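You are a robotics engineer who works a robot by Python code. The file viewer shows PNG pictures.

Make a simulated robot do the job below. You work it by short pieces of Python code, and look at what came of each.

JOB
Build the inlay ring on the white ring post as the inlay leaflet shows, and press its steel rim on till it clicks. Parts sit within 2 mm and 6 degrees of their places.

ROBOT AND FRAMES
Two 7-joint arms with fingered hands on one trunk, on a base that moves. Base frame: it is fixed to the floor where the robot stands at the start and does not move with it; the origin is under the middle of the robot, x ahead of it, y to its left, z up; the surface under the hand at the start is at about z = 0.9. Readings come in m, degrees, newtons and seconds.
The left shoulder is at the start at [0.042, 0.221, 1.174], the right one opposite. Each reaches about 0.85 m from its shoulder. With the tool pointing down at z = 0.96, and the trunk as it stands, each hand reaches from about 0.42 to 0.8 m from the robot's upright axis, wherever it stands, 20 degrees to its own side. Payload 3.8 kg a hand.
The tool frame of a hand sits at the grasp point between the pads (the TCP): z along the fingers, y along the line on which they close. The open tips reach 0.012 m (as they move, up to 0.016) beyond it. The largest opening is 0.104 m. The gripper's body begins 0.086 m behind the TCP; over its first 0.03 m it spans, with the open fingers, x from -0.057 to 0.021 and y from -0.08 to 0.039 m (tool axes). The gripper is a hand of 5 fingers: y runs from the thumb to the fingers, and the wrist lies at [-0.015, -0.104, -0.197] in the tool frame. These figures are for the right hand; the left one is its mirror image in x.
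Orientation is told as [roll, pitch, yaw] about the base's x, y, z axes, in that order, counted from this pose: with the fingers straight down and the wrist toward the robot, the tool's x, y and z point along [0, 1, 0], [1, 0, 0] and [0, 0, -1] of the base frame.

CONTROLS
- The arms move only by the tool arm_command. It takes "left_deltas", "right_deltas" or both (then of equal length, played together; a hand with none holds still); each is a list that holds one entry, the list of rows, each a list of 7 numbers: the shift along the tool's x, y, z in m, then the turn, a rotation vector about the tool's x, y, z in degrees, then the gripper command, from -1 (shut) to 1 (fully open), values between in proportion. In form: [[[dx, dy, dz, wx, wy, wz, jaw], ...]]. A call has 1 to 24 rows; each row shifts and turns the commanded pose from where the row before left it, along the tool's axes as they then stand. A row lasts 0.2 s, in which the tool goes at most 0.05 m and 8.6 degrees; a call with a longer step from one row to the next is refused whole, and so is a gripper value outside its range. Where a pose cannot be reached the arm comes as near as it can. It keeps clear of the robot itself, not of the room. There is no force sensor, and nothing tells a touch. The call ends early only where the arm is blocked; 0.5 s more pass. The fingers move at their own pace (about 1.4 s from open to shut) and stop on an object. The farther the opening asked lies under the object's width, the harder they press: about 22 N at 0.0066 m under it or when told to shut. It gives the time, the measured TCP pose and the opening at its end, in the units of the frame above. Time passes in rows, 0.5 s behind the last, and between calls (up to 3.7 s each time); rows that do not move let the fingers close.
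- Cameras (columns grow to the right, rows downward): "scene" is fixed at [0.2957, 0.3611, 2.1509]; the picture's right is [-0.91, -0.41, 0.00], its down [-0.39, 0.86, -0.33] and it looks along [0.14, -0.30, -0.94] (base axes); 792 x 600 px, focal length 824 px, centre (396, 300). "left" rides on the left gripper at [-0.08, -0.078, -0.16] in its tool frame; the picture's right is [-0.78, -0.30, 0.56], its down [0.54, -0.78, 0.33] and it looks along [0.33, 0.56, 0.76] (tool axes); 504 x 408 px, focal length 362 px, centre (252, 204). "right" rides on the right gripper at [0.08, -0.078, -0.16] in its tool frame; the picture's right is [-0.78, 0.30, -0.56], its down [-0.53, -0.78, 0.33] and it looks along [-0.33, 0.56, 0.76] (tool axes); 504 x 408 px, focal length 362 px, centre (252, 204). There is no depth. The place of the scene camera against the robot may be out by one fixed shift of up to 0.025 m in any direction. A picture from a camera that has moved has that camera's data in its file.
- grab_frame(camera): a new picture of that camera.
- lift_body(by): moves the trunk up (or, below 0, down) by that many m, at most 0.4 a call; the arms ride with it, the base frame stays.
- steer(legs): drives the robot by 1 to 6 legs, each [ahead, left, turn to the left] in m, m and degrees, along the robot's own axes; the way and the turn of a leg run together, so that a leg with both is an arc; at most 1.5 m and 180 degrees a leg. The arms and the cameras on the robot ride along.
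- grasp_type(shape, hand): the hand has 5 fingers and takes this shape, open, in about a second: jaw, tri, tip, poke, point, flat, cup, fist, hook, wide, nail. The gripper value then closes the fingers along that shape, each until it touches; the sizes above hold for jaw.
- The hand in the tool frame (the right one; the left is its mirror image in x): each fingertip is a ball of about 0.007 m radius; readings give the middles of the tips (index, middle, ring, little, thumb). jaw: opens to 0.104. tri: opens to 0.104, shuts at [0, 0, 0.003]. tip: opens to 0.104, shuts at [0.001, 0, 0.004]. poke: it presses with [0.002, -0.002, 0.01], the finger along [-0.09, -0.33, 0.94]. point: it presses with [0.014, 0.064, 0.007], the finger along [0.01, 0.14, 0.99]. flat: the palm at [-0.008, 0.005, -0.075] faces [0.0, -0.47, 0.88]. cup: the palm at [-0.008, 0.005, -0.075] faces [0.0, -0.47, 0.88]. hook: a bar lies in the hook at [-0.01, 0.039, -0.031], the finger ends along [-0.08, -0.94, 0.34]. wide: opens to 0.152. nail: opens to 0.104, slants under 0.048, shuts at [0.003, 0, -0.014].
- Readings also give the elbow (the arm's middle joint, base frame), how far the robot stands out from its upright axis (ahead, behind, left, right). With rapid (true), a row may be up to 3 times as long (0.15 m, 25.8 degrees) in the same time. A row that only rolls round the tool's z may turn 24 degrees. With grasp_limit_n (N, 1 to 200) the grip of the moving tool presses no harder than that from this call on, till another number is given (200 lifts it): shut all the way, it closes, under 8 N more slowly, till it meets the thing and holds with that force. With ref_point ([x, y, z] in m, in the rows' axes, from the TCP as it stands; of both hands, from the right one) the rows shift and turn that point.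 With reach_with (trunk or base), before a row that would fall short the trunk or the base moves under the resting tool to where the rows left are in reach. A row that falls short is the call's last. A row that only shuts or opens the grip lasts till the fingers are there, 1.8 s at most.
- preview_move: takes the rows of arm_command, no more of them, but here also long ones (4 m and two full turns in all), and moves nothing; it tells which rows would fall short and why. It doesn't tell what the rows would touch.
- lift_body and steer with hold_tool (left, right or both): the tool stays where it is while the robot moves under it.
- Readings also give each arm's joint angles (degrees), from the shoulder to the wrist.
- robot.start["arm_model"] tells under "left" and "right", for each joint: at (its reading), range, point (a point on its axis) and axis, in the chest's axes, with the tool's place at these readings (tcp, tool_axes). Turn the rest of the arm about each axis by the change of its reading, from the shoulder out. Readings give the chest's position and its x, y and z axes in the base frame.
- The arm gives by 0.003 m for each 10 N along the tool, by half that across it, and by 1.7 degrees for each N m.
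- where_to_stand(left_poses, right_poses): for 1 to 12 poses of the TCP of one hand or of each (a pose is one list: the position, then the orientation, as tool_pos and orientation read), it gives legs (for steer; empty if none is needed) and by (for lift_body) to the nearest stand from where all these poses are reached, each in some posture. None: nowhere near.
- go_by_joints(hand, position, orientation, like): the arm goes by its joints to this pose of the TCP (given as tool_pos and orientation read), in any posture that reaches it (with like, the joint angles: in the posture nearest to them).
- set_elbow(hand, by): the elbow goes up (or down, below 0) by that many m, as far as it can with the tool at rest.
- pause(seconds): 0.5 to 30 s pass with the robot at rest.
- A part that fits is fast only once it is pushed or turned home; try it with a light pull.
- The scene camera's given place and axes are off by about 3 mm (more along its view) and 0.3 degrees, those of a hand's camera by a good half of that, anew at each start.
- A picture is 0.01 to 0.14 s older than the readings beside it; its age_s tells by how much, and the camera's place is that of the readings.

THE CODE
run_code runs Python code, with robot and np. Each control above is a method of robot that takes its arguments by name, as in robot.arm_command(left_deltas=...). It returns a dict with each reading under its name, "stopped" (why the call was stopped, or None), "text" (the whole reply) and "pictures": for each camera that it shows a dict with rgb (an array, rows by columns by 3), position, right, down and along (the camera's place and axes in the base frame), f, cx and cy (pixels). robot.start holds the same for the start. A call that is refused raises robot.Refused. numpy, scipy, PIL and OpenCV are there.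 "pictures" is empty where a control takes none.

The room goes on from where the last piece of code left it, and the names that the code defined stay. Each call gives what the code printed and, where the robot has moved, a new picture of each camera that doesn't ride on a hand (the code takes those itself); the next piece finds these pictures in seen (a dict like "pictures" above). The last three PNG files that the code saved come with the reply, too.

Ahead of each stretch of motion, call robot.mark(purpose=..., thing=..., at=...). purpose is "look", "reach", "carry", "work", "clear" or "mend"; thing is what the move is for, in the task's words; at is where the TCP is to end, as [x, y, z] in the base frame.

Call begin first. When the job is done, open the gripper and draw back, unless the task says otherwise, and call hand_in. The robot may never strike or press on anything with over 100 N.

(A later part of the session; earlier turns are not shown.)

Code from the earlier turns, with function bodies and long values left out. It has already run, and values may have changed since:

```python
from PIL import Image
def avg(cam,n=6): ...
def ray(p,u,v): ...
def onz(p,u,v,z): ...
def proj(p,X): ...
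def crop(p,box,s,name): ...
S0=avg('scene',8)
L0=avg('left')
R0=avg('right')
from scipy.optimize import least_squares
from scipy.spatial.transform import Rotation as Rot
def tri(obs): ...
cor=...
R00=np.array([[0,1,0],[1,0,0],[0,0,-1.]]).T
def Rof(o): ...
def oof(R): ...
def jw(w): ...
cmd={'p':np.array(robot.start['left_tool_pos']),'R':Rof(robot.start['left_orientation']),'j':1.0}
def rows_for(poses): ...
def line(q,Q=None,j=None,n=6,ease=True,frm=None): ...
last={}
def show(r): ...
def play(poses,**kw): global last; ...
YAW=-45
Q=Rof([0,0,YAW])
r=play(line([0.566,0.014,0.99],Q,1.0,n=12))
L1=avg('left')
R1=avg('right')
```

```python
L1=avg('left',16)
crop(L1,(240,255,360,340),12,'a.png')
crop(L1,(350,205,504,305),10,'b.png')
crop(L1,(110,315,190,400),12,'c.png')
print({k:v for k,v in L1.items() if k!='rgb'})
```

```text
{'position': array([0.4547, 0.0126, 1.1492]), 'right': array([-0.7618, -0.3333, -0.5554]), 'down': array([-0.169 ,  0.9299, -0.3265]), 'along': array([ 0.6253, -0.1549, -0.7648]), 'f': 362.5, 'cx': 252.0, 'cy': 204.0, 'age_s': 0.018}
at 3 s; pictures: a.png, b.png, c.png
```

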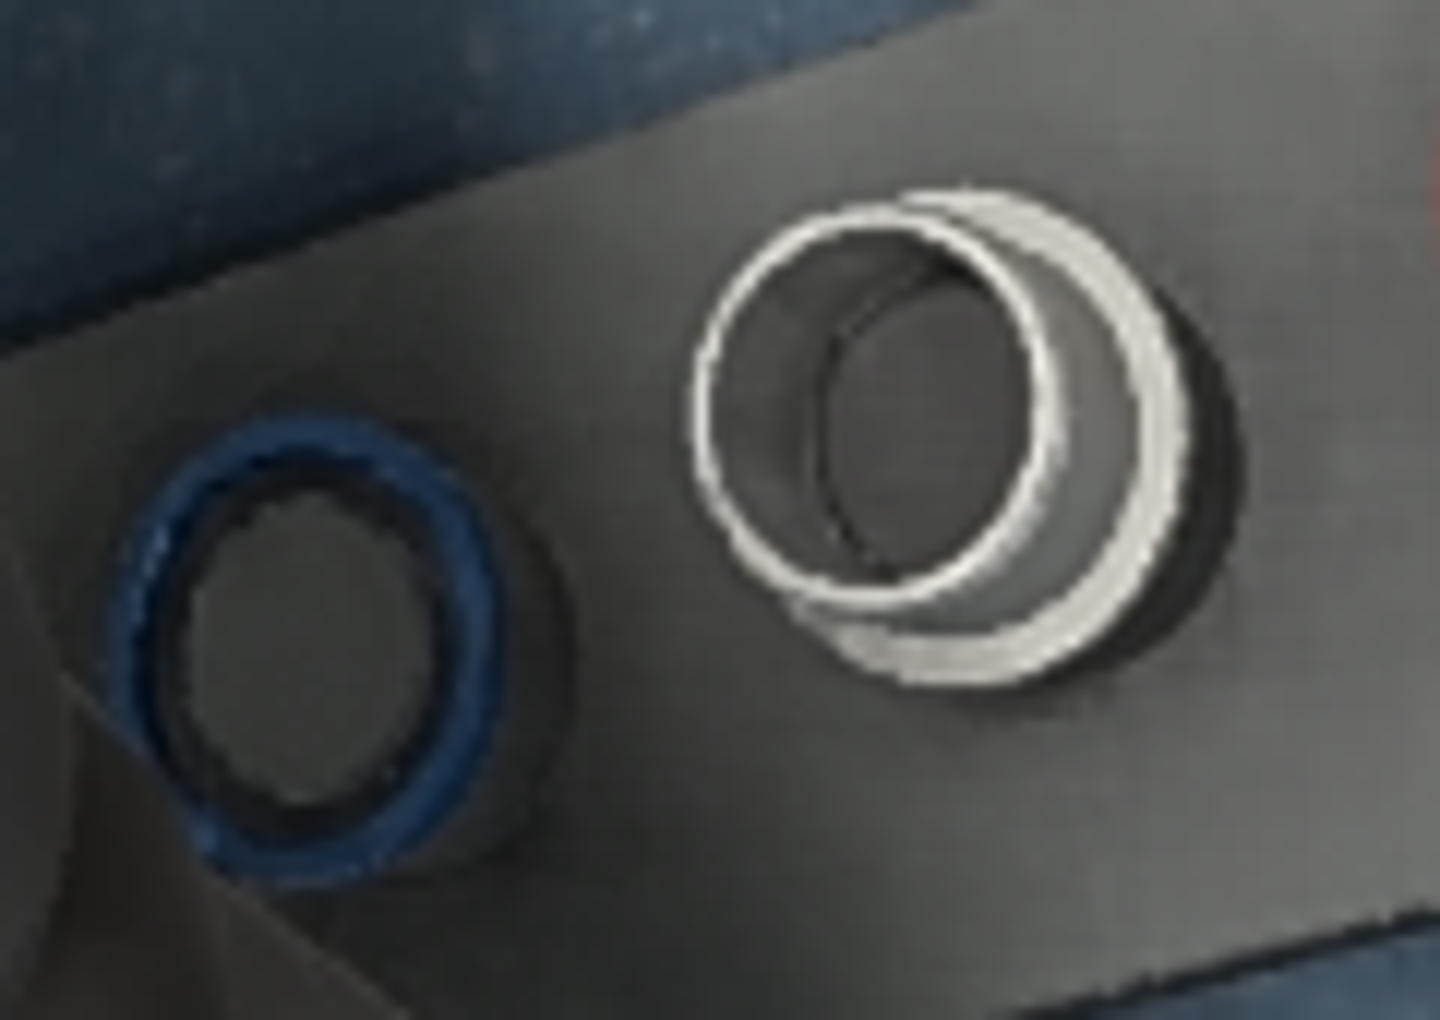

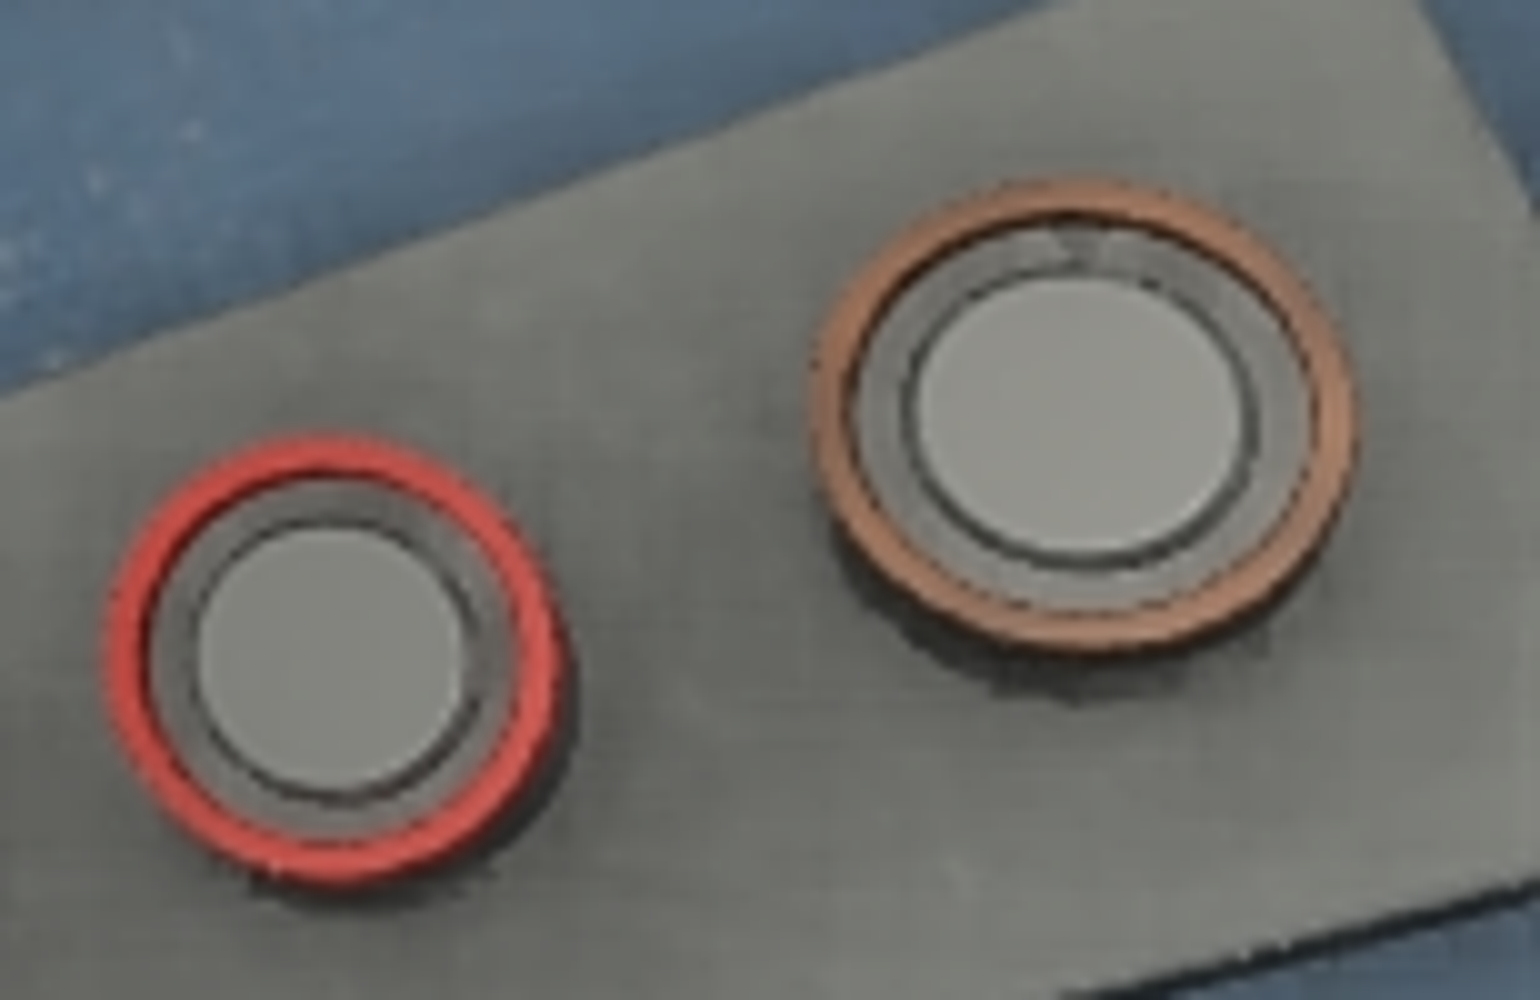

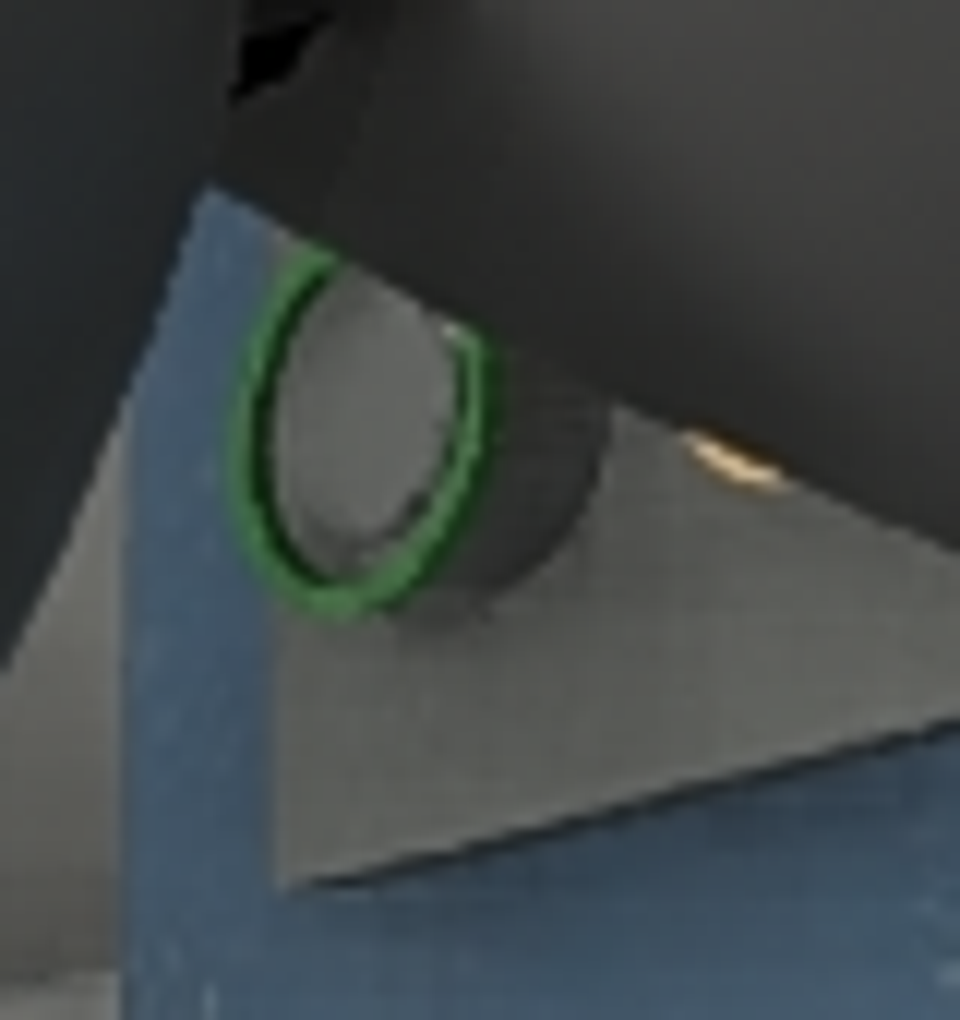

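```python
import cv2
from scipy.ndimage import map_coordinates
from PIL import ImageDraw
for k,o in {'trayFL':[(L0,424.5,185.6),(L1,133.1,388.8)],'green':[(L0,451.4,169),(L1,140.2,350.8)],'trayBR':[(L1,484.7,195),(R0,22.8,244.3)],'leafBL':[(L1,322,183),(R0,78.5,162.5)]}.items():
    X,e=tri(o);print(k,X.round(4),e)
def circ(c,r,th,nrm=None):
    c=np.asarray(c,float)
    if nrm is None: a,b=np.array([1.,0,0]),np.array([0,1.,0])
    else:
        n=np.asarray(nrm)/np.linalg.norm(nrm);a=np.cross([0,1,0],n);a/=np.linalg.norm(a);b=np.cross(n,a)
    th=np.asarray(th)
    return c+r*(np.cos(th)[:,None]*a+np.sin(th)[:,None]*b)
def overlay(p,circs,box,s,name,pts=()):
    im=Image.fromarray(p['rgb']).crop(box);im=im.resize((im.width*s,im.height*s),Image.BICUBIC);d=ImageDraw.Draw(im)
    cols=['cyan','magenta','yellow','lime','orange','red','white']
    for i,cc in enumerate(circs):
        uv=(proj(p,circ(cc[0],cc[1],np.linspace(0,2*np.pi,73),cc[2] if len(cc)>2 else None))-box[:2])*s
        for x,y in uv: d.ellipse([x-1.5,y-1.5,x+1.5,y+1.5],fill=cols[i%7])
    for u,v in pts:
        x,y=(u-box[0])*s,(v-box[1])*s;d.ellipse([x-2,y-2,x+2,y+2],fill='red')
    im.save(name)
def samp(img,uv): return map_coordinates(img,[uv[...,1]-0.5,uv[...,0]-0.5],order=3,mode='nearest')
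def edges(p,img,c,r,th,sign,w=2.0,nrm=None,minG=5):
    # sign=-1: img falls going outward
    a=proj(p,circ(c,r,th,nrm));t=proj(p,circ(c,r,th+1e-3,nrm))-a;t/=np.linalg.norm(t,axis=1)[:,None]
    n=np.stack([t[:,1],-t[:,0]],1);n*=np.sign(((a-proj(p,c))*n).sum(1))[:,None]
    s=np.arange(-w,w+1e-6,0.1);g=samp(img,a[:,None]+(s[None,:,None]+0.5)*n[:,None])-samp(img,a[:,None]+(s[None,:,None]-0.5)*n[:,None])
    g=np.abs(g) if sign==0 else g*sign
    i=g.argmax(1);ok=(g.max(1)>minG)&(i>0)&(i<len(s)-1)
    return (a+s[i][:,None]*n)[ok]
def onplane(p,uv,c,nrm=(0,0,1)):
    nrm=np.asarray(nrm,float);d=p['along']+np.outer((uv[:,0]-p['cx'])/p['f'],p['right'])+np.outer((uv[:,1]-p['cy'])/p['f'],p['down'])
    return p['position']+d*(((np.asarray(c)-p['position'])@nrm)/(d@nrm))[:,None]
def fitc(p,img,c,r,sign,th=None,free='xyr',w=2.0,it=3,minG=5):
    th=np.radians(np.arange(0,360,4.)) if th is None else np.radians(th)
    v=np.array([*c,r],float);idx=['xyzr'.index(k) for k in free]
    for k in range(it):
        uv=edges(p,img,v[:3],v[3],th,sign,w if k==0 else min(w,1.3),minG=minG)
        def f(x):
            u=v.copy();u[idx]=x;return (np.linalg.norm(onplane(p,uv,u[:3])-u[:3],axis=1)-u[3])*1000
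        s=least_squares(f,v[idx],loss='soft_l1',f_scale=0.1,x_scale=1e-3);v[idx]=s.x
    return v,np.sqrt(np.mean(s.fun**2)),uv
def gray(p): return p['rgb'].astype(float)@[0.299,0.587,0.114]
def chan(p,w): return p['rgb'].astype(float)@np.array(w,float)
for z in (0.915,0.918):
  for n,(u,v) in dict(red=(383.3,271),brown=(458.3,246.5),blue=(265.6,309),flange=(320,291.5)).items():
    print(z,n,onz(L1,u,v,z).round(4))
```

```text
trayFL [0.7078 0.1485 0.9104] [array([-0.2,  1.1]), array([-0.7, -1.7])]
green [0.7027 0.1126 0.9236] [array([-0.3,  1.4]), array([-0.8, -2. ])]
trayBR [ 0.4842 -0.0721  0.9076] [array([1.8, 0.8]), array([ 0.9, -0.7])]
leafBL [ 0.593  -0.0653  0.906 ] [array([0.9, 0.2]), array([ 0.3, -0.5])]
0.915 red [ 0.5273 -0.0111  0.915 ]
0.915 brown [ 0.4907 -0.0367  0.915 ]
0.915 blue [0.6004 0.0397 0.915 ]
0.915 flange [0.5638 0.0143 0.915 ]
0.918 red [ 0.5264 -0.0108  0.918 ]
0.918 brown [ 0.4902 -0.0361  0.918 ]
0.918 blue [0.5986 0.0394 0.918 ]
0.918 flange [0.5624 0.0143 0.918 ]
at 3 s; pictures: none, as the robot has not moved
```

```python
r=robot.grasp_type(shape='tip',hand='left');last=r
print(r['text'])
L2=avg('left',12)
crop(L2,(0,0,504,408),3,'a.png')
g=gray(L2)
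# core top and flange fits at assumed flange height
zf=0.921
c0=onz(L2,320,291.5,zf)
vf,e,uv1=fitc(L2,g,c0,0.0142,-1,th=np.arange(75,290,3.));print('flange',vf.round(4),e)
ct=onz(L2,313.2,288.8,zf+0.011)
vt,e,uv2=fitc(L2,g,ct,0.0098,1,w=1.5);print('top inner',vt.round(4),e)
overlay(L2,[(vf[:3],vf[3]),(vt[:3],vt[3])],(280,260,360,325),14,'b.png')
```

```text
time_s: 3.9
left_tool_pos: [0.5652, 0.0142, 0.9872]
left_orientation: [0.1, 0.4, -45.1]
left_width: 0.1033
left_shape: tip
left_fingertips: [[-0.0013, 0.0579, 0.0028], [0.009, -0.0043, -0.0424], [0.0245, -0.0079, -0.0504], [0.036, -0.0093, -0.0554], [-0.0004, -0.0589, 0.0021]]
left_joint angles: [79.9, 30.4, -66.1, 91.3, 68.6, -69.1, 11.1]
left_elbow: [0.3002, 0.3449, 1.108]
right_tool_pos: [0.4618, -0.1852, 1.1601]
right_orientation: [0.0, 0.0, -0.1]
right_width: 0.1037
right_shape: jaw
right_fingertips: [[0.0058, 0.0582, 0.0034], [-0.0115, 0.0588, 0.0042], [-0.0283, 0.0585, -0.0008], [-0.0433, 0.0573, -0.0179], [0.0004, -0.0592, 0.0019]]
right_joint angles: [107.6, 59.7, -68.6, 119.5, -101.7, 95.1, -123.1]
right_elbow: [0.2078, -0.4575, 1.2177]
trunk travel left (down, up): [-0.25, 0.206]
robot x, y, heading: [0.0008, 0.0025, 0.1]
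stands out: [0.626, 0.383, 0.422, 0.532]
chest position: [0.003, 0.0008, 1.1788]
chest axes: [[0.9935, 0.0, -0.1135], [0.0, 1.0, 0.0001], [0.1135, -0.0001, 0.9935]]
flange [0.5616 0.0142 0.921  0.0135] 0.09001619816114215
top inner [0.5615 0.0142 0.932  0.0095] 0.0595434488777576
at 4 s; pictures: scene, a.png, b.png
```

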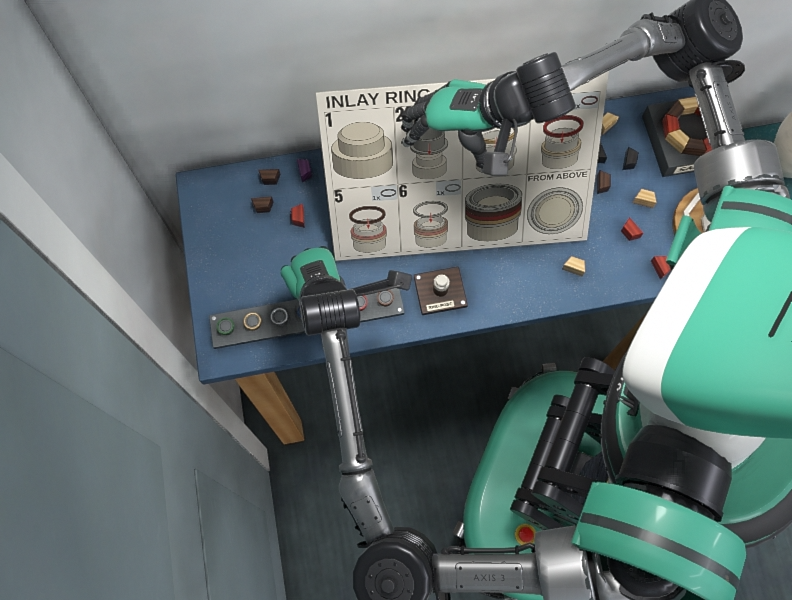

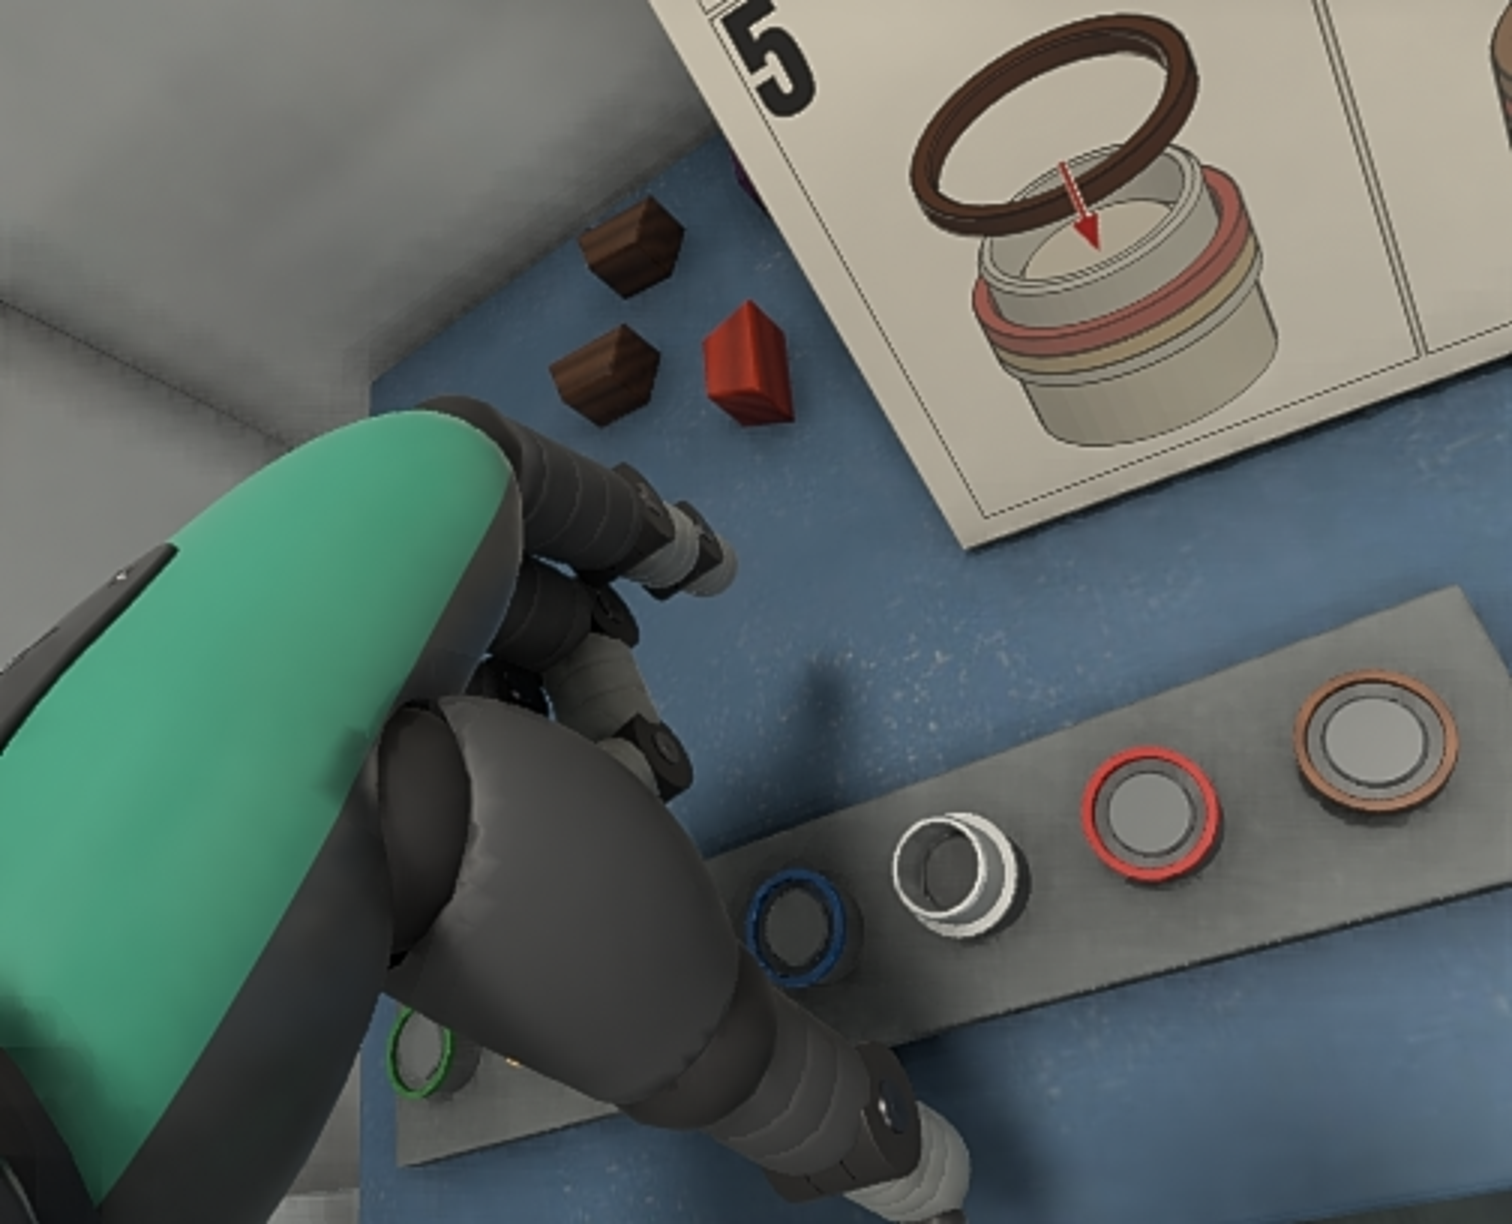

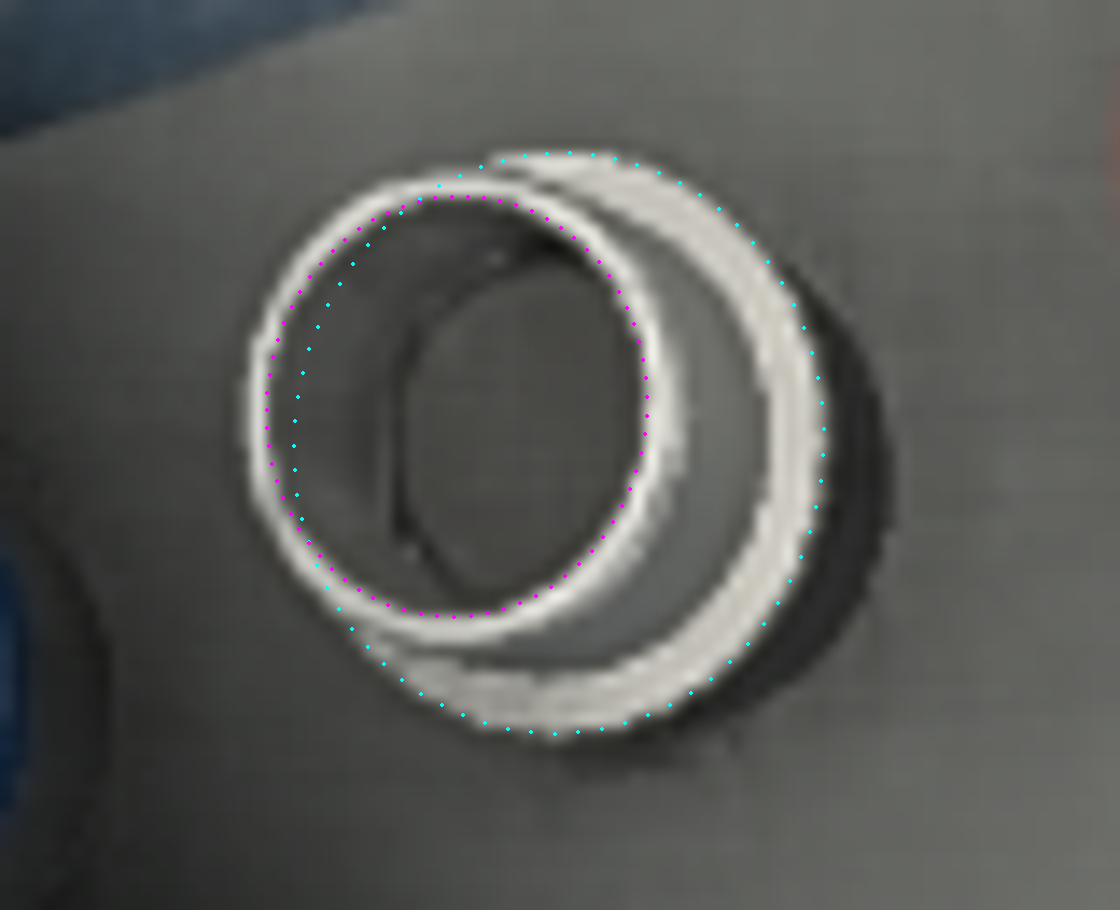

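```python
def meas(r=None):
    r=r or last;return np.array(r['left_tool_pos']),Rof(r['left_orientation'])
def off():
    p,R=meas();return p-cmd['p'],R@cmd['R'].T
def aim(q,Qd=None):
    dp,dR=off();return np.array(q)-dp,dR.T@(Q if Qd is None else Qd)
def tips(r=None):
    r=r or last;p,R=meas(r);t=np.array(r['left_fingertips'])[[0,4]];return t,p+t@R.T
q,Qc=aim([0.562,0.0142,0.953])
r=play(line(q,Qc,jw(0.040),n=6))
print(tips())
L3=avg('left',12)
crop(L3,(0,0,504,408),3,'a.png')
```

```text
stopped None t 5.6 pos [0.5618, 0.0154, 0.9546] ori [-0.2, -0.1, -45.1] w 0.0427 | cmd [0.5628 0.014  0.9558] [ -0.1  -0.4 -44.9]
(array([[ 0.    ,  0.027 ,  0.004 ],
       [ 0.0003, -0.0288,  0.0028]]), array([[ 0.58085354, -0.00373995,  0.95064715],
       [ 0.54167996,  0.03600155,  0.95174871]]))
at 6 s; pictures: scene, a.png
```

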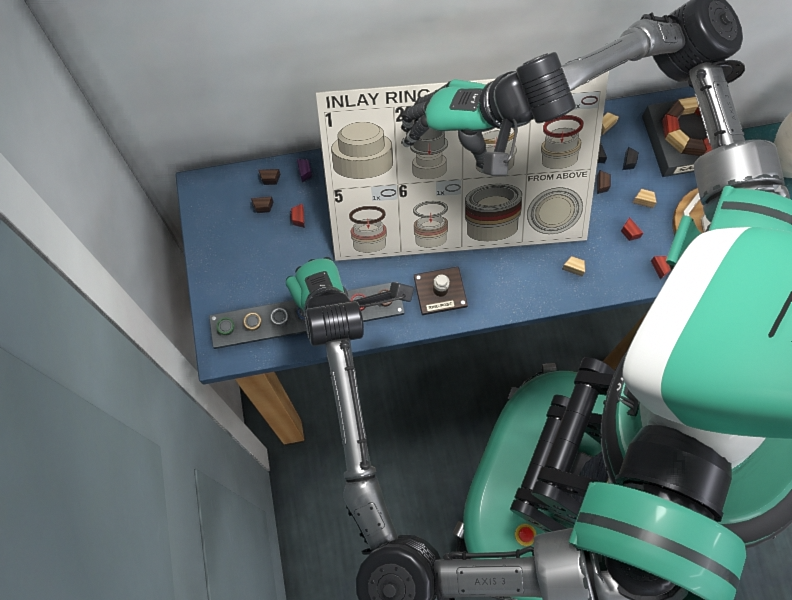

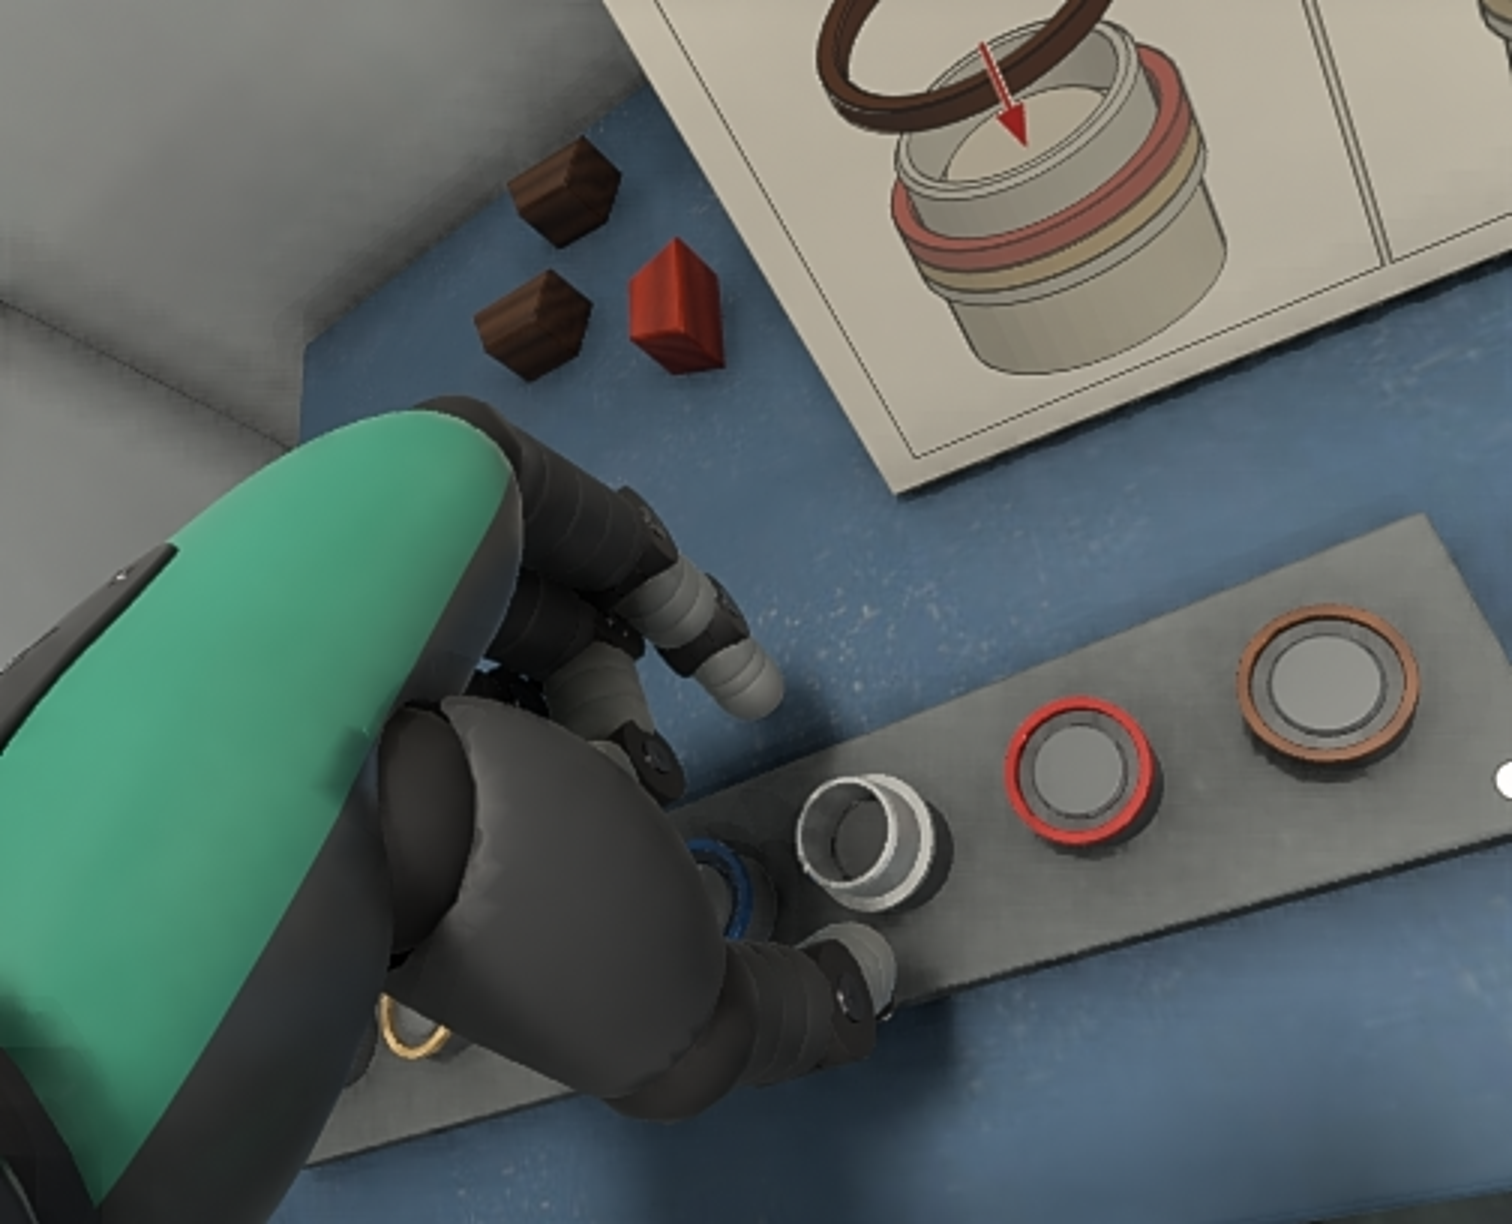

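```python
def joint(obs,v0):
    # obs: list of (p,uv); fit circle x,y,z,r
    def f(v): return np.concatenate([(np.linalg.norm(onplane(p,uv,v[:3])-v[:3],axis=1)-v[3])*1000 for p,uv in obs])
    s=least_squares(f,v0,loss='soft_l1',f_scale=0.1,x_scale=1e-3);return s.x,np.sqrt(np.mean(s.fun**2))
res={}
for name,z,r0,sg,ch,th,px in [('coretop',0.932,0.0095,1,(.3,.59,.11),None,[(313.2,288.8),(281,278)]),
  ('red',0.922,0.0135,-1,(1,-.5,-.5),None,[(383.3,271),(359.7,257)]),
  ('redG',0.922,0.0135,1,(0,1,0),None,[(383.3,271),(359.7,257)]),
  ('brown',0.922,0.0135,-1,(1,0,-1),None,[(458.5,246.5),(442.5,227.5)])]:
    obs=[]
    for p,(u,v) in zip((L2,L3),px):
        vv,e,uv=fitc(p,chan(p,ch),onz(p,u,v,z),r0,sg,th=th,w=1.5,minG=2);print(name,vv.round(5),round(e,3),len(uv));obs.append((p,uv))
    v,e=joint(obs,vv);print('  joint',v.round(5),e)
# feature matches
def match(pa,pb,z,mask=None):
    def Hm(p):
        K=np.array([[p['f'],0,p['cx']-.5],[0,p['f'],p['cy']-.5],[0,0,1]]);R=np.array([p['right'],p['down'],p['along']])
        return K@np.c_[R[:,0],R[:,1],R@(np.array([0,0,z])-p['position'])]
    H=Hm(pa)@np.linalg.inv(Hm(pb))
    a=gray(pa).astype(np.uint8);b=cv2.warpPerspective(gray(pb).astype(np.float32),H,a.shape[::-1],flags=cv2.INTER_CUBIC).clip(0,255).astype(np.uint8)
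    f=cv2.goodFeaturesToTrack(a,200,0.002,6,mask=mask)
    g,st,er=cv2.calcOpticalFlowPyrLK(a,b,f,None,winSize=(15,15),maxLevel=1)
    g=cv2.perspectiveTransform(g,np.linalg.inv(H));ok=st[:,0]==1
    return f[ok,0]+.5,g[ok,0]+.5
m=np.zeros((408,504),np.uint8);cv2.fillPoly(m,[np.array([[290,205],[500,135],[500,175],[300,250]])],255)
a,b=match(L2,L3,0.905,m)
X=[tri([(L2,*u),(L3,*w)]) for u,w in zip(a,b)]
print(len(X),np.percentile([x[0][2] for x in X],[10,25,50,75,90]),np.median([x[1][0] for x in X],0))
t,tw=tips();print(proj(L3,tw))
overlay(L3,[(w,0.007,w-L3['position']) for w in tw],(215,195,335,350),9,'a.png')
```

```text
coretop [0.56155 0.01419 0.932   0.00947] 0.06 90
coretop [0.56159 0.01439 0.932   0.00949] 0.055 90
  joint [0.56142 0.01429 0.93227 0.00947] 0.09250261367276334
red [ 0.52573 -0.01059  0.922    0.01353] 0.07 90
red [ 0.5258  -0.01035  0.922    0.01348] 0.067 90
  joint [ 0.52586 -0.0105   0.92172  0.01353] 0.1111648814835988
redG [ 0.52523 -0.01014  0.922    0.01399] 0.308 74
redG [ 0.52552 -0.01002  0.922    0.01369] 0.204 85
  joint [ 0.52499 -0.00993  0.9232   0.01373] 0.3162706349812486
brown [ 0.49022 -0.03533  0.922    0.01343] 0.059 90
brown [ 0.49028 -0.03506  0.922    0.01342] 0.067 90
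  joint [ 0.49065 -0.03571  0.9198   0.01358] 0.10552677852214133
130 [0.89441835 0.89660473 0.89765313 0.89945451 0.906142  ] [-0.1  0.1]
[[248.30320645 231.20088301]
 [279.96310195 324.52335901]]
at 6 s; pictures: a.png
```

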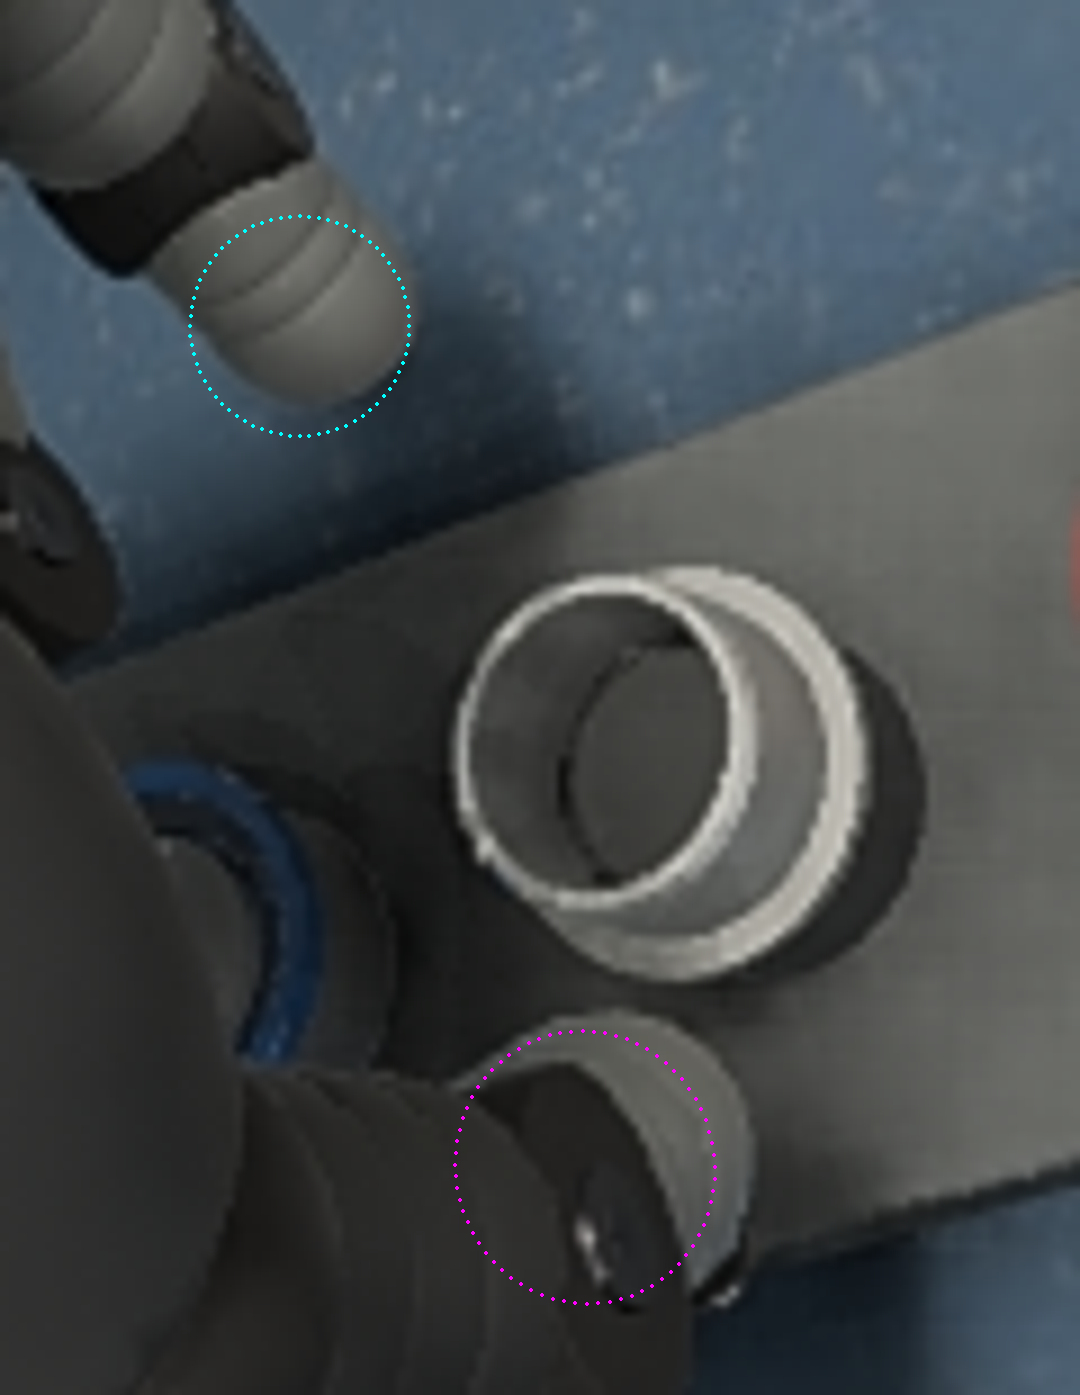

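```python
S1=avg('scene',8)
def adj(p,d,mount):
    # d: 3 shift (camera axes for hand cams, world for scene) + 3 rotation
    B=np.array([p['right'],p['down'],p['along']]).T
    q=dict(p);q['position']=p['position']+B@d[:3];B2=B@Rot.from_rotvec(d[3:]).as_matrix()
    q['right'],q['down'],q['along']=B2.T;return q
views={'S0':(S0,'s'),'S1':(S1,'s'),'L0':(L0,'l'),'L2':(L2,'l'),'L3':(L3,'l'),'R0':(R0,'r')}
ring0={'green':((0.7027,0.1126),(-.5,1,-.5)),'tan':((0.669,0.089),(1,0,-1)),'red':((0.5258,-0.0105),(1,-.5,-.5)),'brown':((0.4903,-0.0352),(1,0,-1))}
E=[]
for n,vw,px,th in [('green','L0',(451.4,169),None),('green','L2',(140.4,350.8),np.arange(110,330,4.)),('green','S0',(225.5,326.2),None),
  ('tan','L0',(488.9,178.5),None),('tan','S0',(252.3,321.2),None),('red','S0',(358.9,301.9),None),('brown','S0',(385.5,297.4),None),
  ('red','L2',(383.3,271),None),('red','L3',(359.7,257),None),('brown','L2',(458.5,246.5),None),('brown','L3',(442.5,227.5),None)]:
    p=views[vw][0]
    vv,e,uv=fitc(p,chan(p,ring0[n][1]),onz(p,*px,0.921),0.0135,-1,th=th,w=1.5,minG=1.5,free='xyr' if th is None else 'xy')
    c=proj(p,vv[:3]);print(n,vw,vv.round(4),round(e,2),len(uv),c.round(1));E.append((n,vw,c))
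crop(R0,(0,100,40,260),9,'a.png')
crop(S0,(200,305,260,355),18,'b.png')
crop(S0,(325,245,470,320),11,'c.png')
```

```text
green L0 [0.7056 0.111  0.921  0.014 ] 0.2 90 [451.2 168.8]
green L2 [0.7038 0.1133 0.921  0.0135] 0.42 33 [140.5 349.2]
green S0 [0.7009 0.1127 0.921  0.0142] 0.19 90 [225.3 325.8]
tan L0 [0.6702 0.0861 0.921  0.014 ] 0.17 90 [488.8 178.4]
tan S0 [0.6661 0.0882 0.921  0.0143] 0.16 90 [252.3 321. ]
red S0 [ 0.5271 -0.0096  0.921   0.0142] 0.13 90 [359.  301.7]
brown S0 [ 0.4923 -0.034   0.921   0.0142] 0.21 90 [385.4 297. ]
red L2 [ 0.526  -0.0107  0.921   0.0136] 0.07 90 [382.7 270.6]
red L3 [ 0.5262 -0.0105  0.921   0.0136] 0.07 90 [358.6 256.2]
brown L2 [ 0.4904 -0.0355  0.921   0.0135] 0.06 90 [457.6 246.4]
brown L3 [ 0.4905 -0.0353  0.921   0.0135] 0.07 90 [441.4 227.2]
at 6 s; pictures: a.png, b.png, c.png
```

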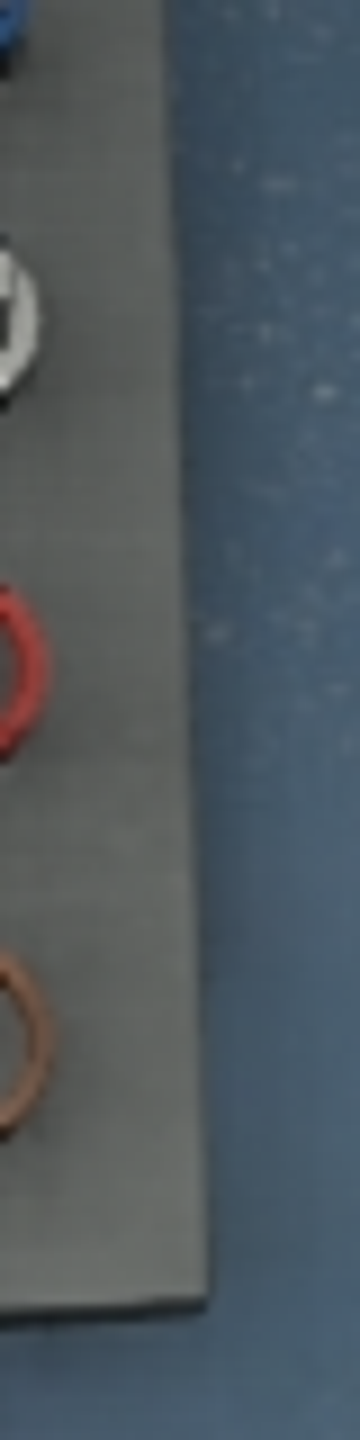

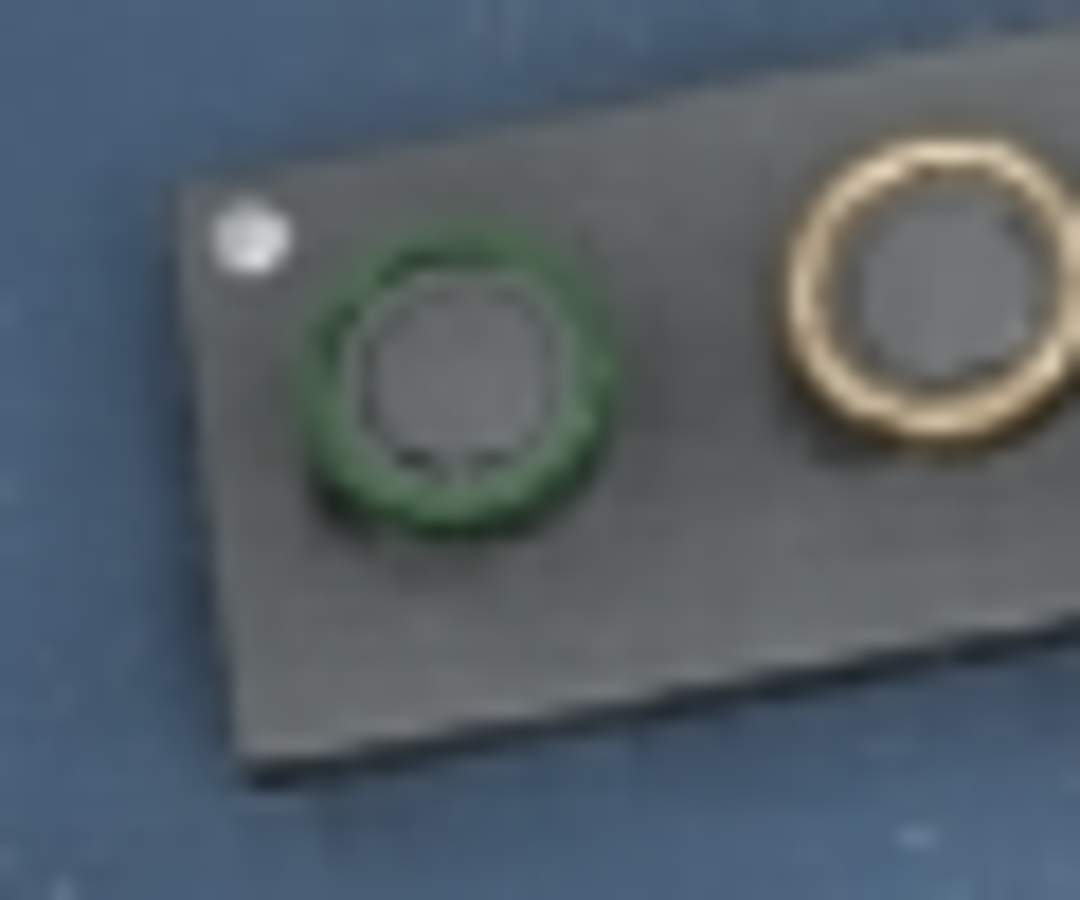

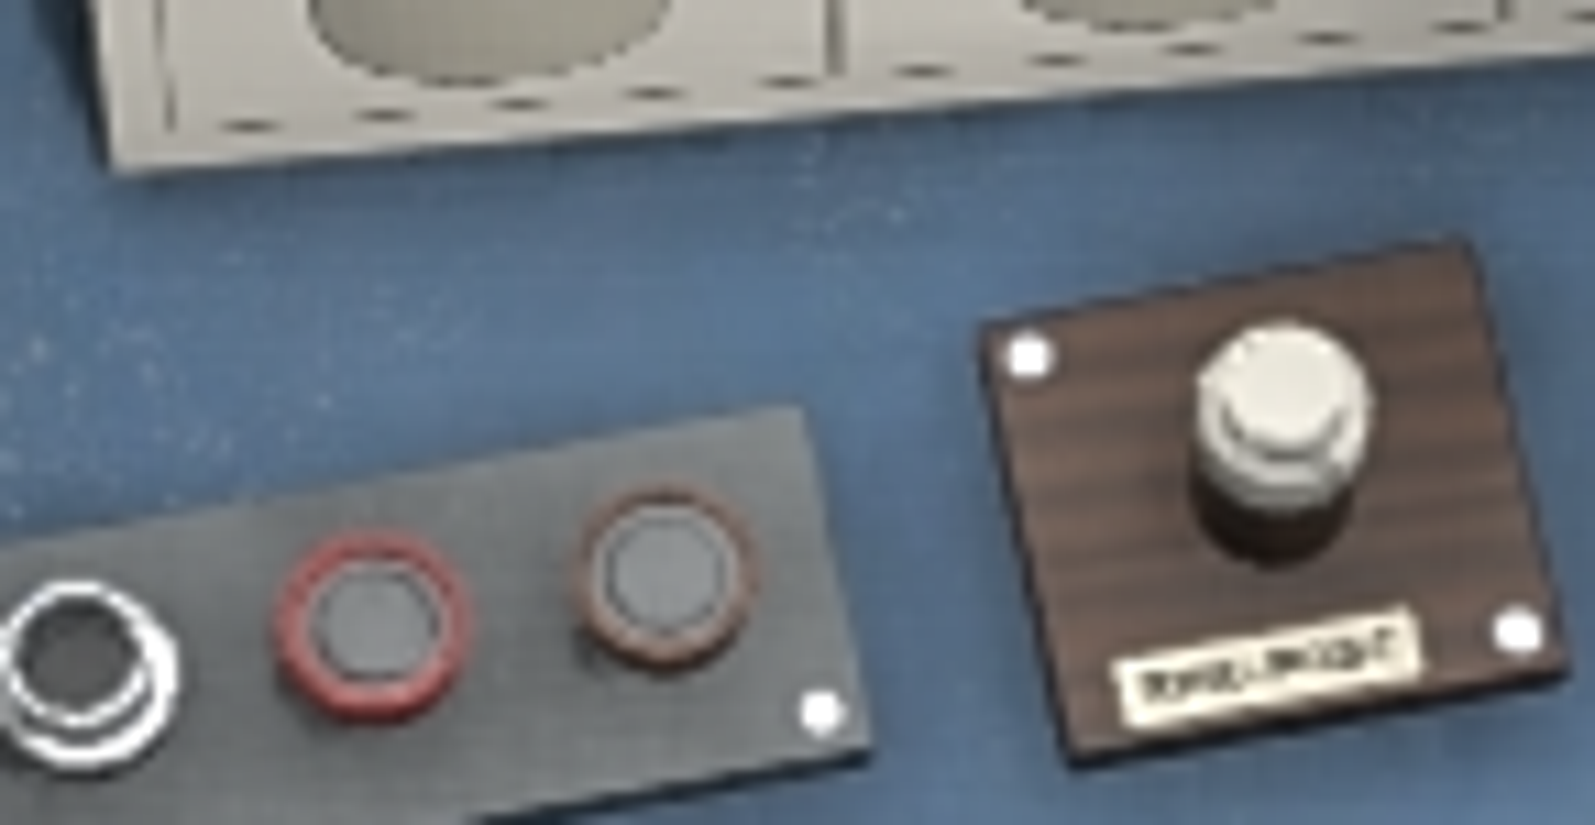

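```python
def feats(pa,pb,poly,z):
    m=np.zeros((408,504),np.uint8);cv2.fillPoly(m,[np.array(poly)],255)
    return match(pa,pb,z,m)
OBS=[(n,vw,c,0.15 if vw!='S0' else 0.2) for n,vw,c in E if not(n=='green' and vw=='L2')]+[('green','L2',np.array([140.4,350.3]),0.6)]
OBS+=[('trayFL','L0',(424.5,185.6),.4),('trayFL','L2',(133.1,388.8),.4),('trayFL','S0',(213.1,347.6),.4),
('trayBR','L2',(485.2,195),.5),('trayBR','L3',(474.3,171),.5),('trayBR','R0',(23.1,244.3),.4),('trayBR','S0',(397.9,281.8),.4),
('leafBL','L2',(322.3,183),.5),('leafBL','L3',(299,164.8),.5),('leafBL','R0',(78.5,162.5),.5),('leafBL','S0',(335.3,260.8),.4),
('leafTL','R0',(330.8,61.8),.5),('leafTL','S0',(316.3,92.5),.5),
('tscrew','S0',(214,318.2),.2),('tscrew','L0',(444.8,155),.2),
('pscrew','S0',(418.5,277.4),.2),('pscrew','R0',(25,278.5),.3)]
a,b=feats(L2,L3,[[290,205],[500,135],[500,175],[300,250]],0.903)
for i,(u,w) in enumerate(list(zip(a,b))[:25]): OBS+=[('t%d'%i,'L2',u,.25),('t%d'%i,'L3',w,.25)]
a,b=feats(L2,L3,[[180,60],[500,45],[500,110],[325,175],[270,145],[180,145]],0.93)
for i,(u,w) in enumerate(list(zip(a,b))[:25]): OBS+=[('f%d'%i,'L2',u,.3),('f%d'%i,'L3',w,.3)]
def BA(views,OBS,tabkeys='t',sshift=0.012,verbose=True,extra=None):
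    names=sorted({o[0] for o in OBS});vn=[v for v in views if any(o[1]==v for o in OBS)]
    X0=np.array([tri([(views[o[1]][0],*o[2]) for o in OBS if o[0]==n])[0] for n in names])
    cams='slr';nv=len(vn)
    sig=np.r_[[sshift]*3,[0.003]*3,[0.0012]*3,[0.002]*3,[0.0012]*3,[0.002]*3,np.tile([0.00015]*3+[0.0006]*3,nv)]
    def vw(x): return {v:adj(views[v][0],x[6*cams.index(views[v][1]):][:6]+x[18+6*i:24+6*i],None) for i,v in enumerate(vn)}
    def f(x):
        V=vw(x);X=dict(zip(names,x[len(sig):].reshape(-1,3)))
        r=[(proj(V[v],X[n])-np.array(c))/s for n,v,c,s in OBS]
        zr=[X[k][2] for k in ('green','tan','red','brown') if k in X]
        zt=[X[k][2] for k in names if k[0]=='t' and k[1].isdigit()]
        ex=np.r_[(np.array(zr)-np.mean(zr))/0.0004,(np.array(zt)-np.mean(zt))/0.0002]
        return np.r_[np.concatenate(r),x[:len(sig)]/sig,ex]
    s=least_squares(f,np.r_[np.zeros(len(sig)),X0.ravel()],x_scale=1e-3,loss='soft_l1',f_scale=2)
    C=np.linalg.pinv(s.jac.T@s.jac);sd=np.sqrt(np.diag(C))
    X=dict(zip(names,s.x[len(sig):].reshape(-1,3)));SD=dict(zip(names,sd[len(sig):].reshape(-1,3)))
    if verbose:
        print('cost',s.cost,len(s.fun));print('cams',(s.x[:18].reshape(3,6)*1000).round(1));print('sd',(sd[:18].reshape(3,6)*1000).round(1))
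        for n in names:
            if not n[1].isdigit() or n=='t0': print(n,X[n].round(4),(SD[n]*1000).round(1))
    return X,s.x,vw(s.x)
X,xs,V=BA(views,OBS)
for vw_,px in (('L2',(313.2,288.8)),('L3',(281,278))):
    p=V[vw_]
    for z in (0.932,0.935):
        print(fitc(p,gray(p),onz(p,*px,z),0.0095,1,w=1.5)[0].round(4))
print(proj(adj(L3,xs[6:12],None),tw))
```

```text
cost 618.0570877594281 333
cams [[  0.5   1.  -17.5   0.4   0.2   3.5]
 [ -0.8   0.6   1.   -2.7  -0.9   3.1]
 [  0.7  -1.3   0.5   1.3   0.9   0.7]]
sd [[3.8 3.7 4.5 2.8 2.8 2.2]
 [1.  0.9 1.1 2.1 1.7 1.8]
 [1.1 1.1 1.1 2.  1.9 2. ]]
brown [ 0.4913 -0.0334  0.9224] [1.  0.9 1.8]
green [0.7031 0.1143 0.9226] [1.6 0.9 1.7]
leafBL [ 0.597  -0.0648  0.9016] [1.5 1.1 2. ]
leafTL [ 0.6696 -0.1971  1.1629] [2.2 1.6 1.6]
pscrew [ 0.4585 -0.0919  0.9063] [1.  1.1 2.6]
red [ 0.5266 -0.0089  0.9224] [1.1 0.9 1.7]
t0 [ 0.5888 -0.0209  0.8979] [1.6 1.1 1.9]
tan [0.6679 0.0896 0.9225] [1.5 0.9 1.8]
trayBR [ 0.4866 -0.0717  0.9047] [1.  1.1 2.2]
trayFL [0.7079 0.1509 0.9097] [1.7 1.  1.8]
tscrew [0.7285 0.1085 0.9139] [2.2 1.1 3.7]
[0.5626 0.0157 0.932  0.0094]
[0.5611 0.0157 0.935  0.0093]
[0.5625 0.0157 0.932  0.0095]
[0.5607 0.0157 0.935  0.0093]
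[[250.11068689 229.24890044]
 [282.47686732 322.74951354]]
at 6 s; pictures: none, as the robot has not moved
```

```python
q,Qc=aim([0.5627,0.0153,0.933])
robot.mark(purpose="reach",thing="steel core",at=[0.5627,0.0153,0.933])
r=play(line(q,Qc,jw(0.033),n=5))
t,tw=tips();print(t,tw)
L4=avg('left',12)
v,e,uv=fitc(L4,gray(L4),[0.5615,0.0143,0.932],0.0095,1,w=2.5);print(v.round(5),e)
p,R=meas();print('in tool',(R.T@(v[:3]-p)).round(4))
overlay(L4,[(v[:3],v[3])],(200,205,330,335),10,'a.png')
```

```text
stopped None t 7.1 pos [0.5622, 0.0142, 0.9336] ori [-0.1, 0.0, -44.7] w 0.0339 | cmd [0.5637 0.0139 0.9342] [  0.1  -0.3 -44.8]
[[ 0.0004  0.0237  0.0041]
 [ 0.0001 -0.0258  0.0031]] [[ 0.57932227 -0.00219122  0.92949931]
 [ 0.54392791  0.03241482  0.93049983]]
[0.56228 0.01259 0.932   0.00959] 0.06312789217075578
in tool [-0.0011  0.0012  0.0016]
at 7 s; pictures: scene, a.png
```

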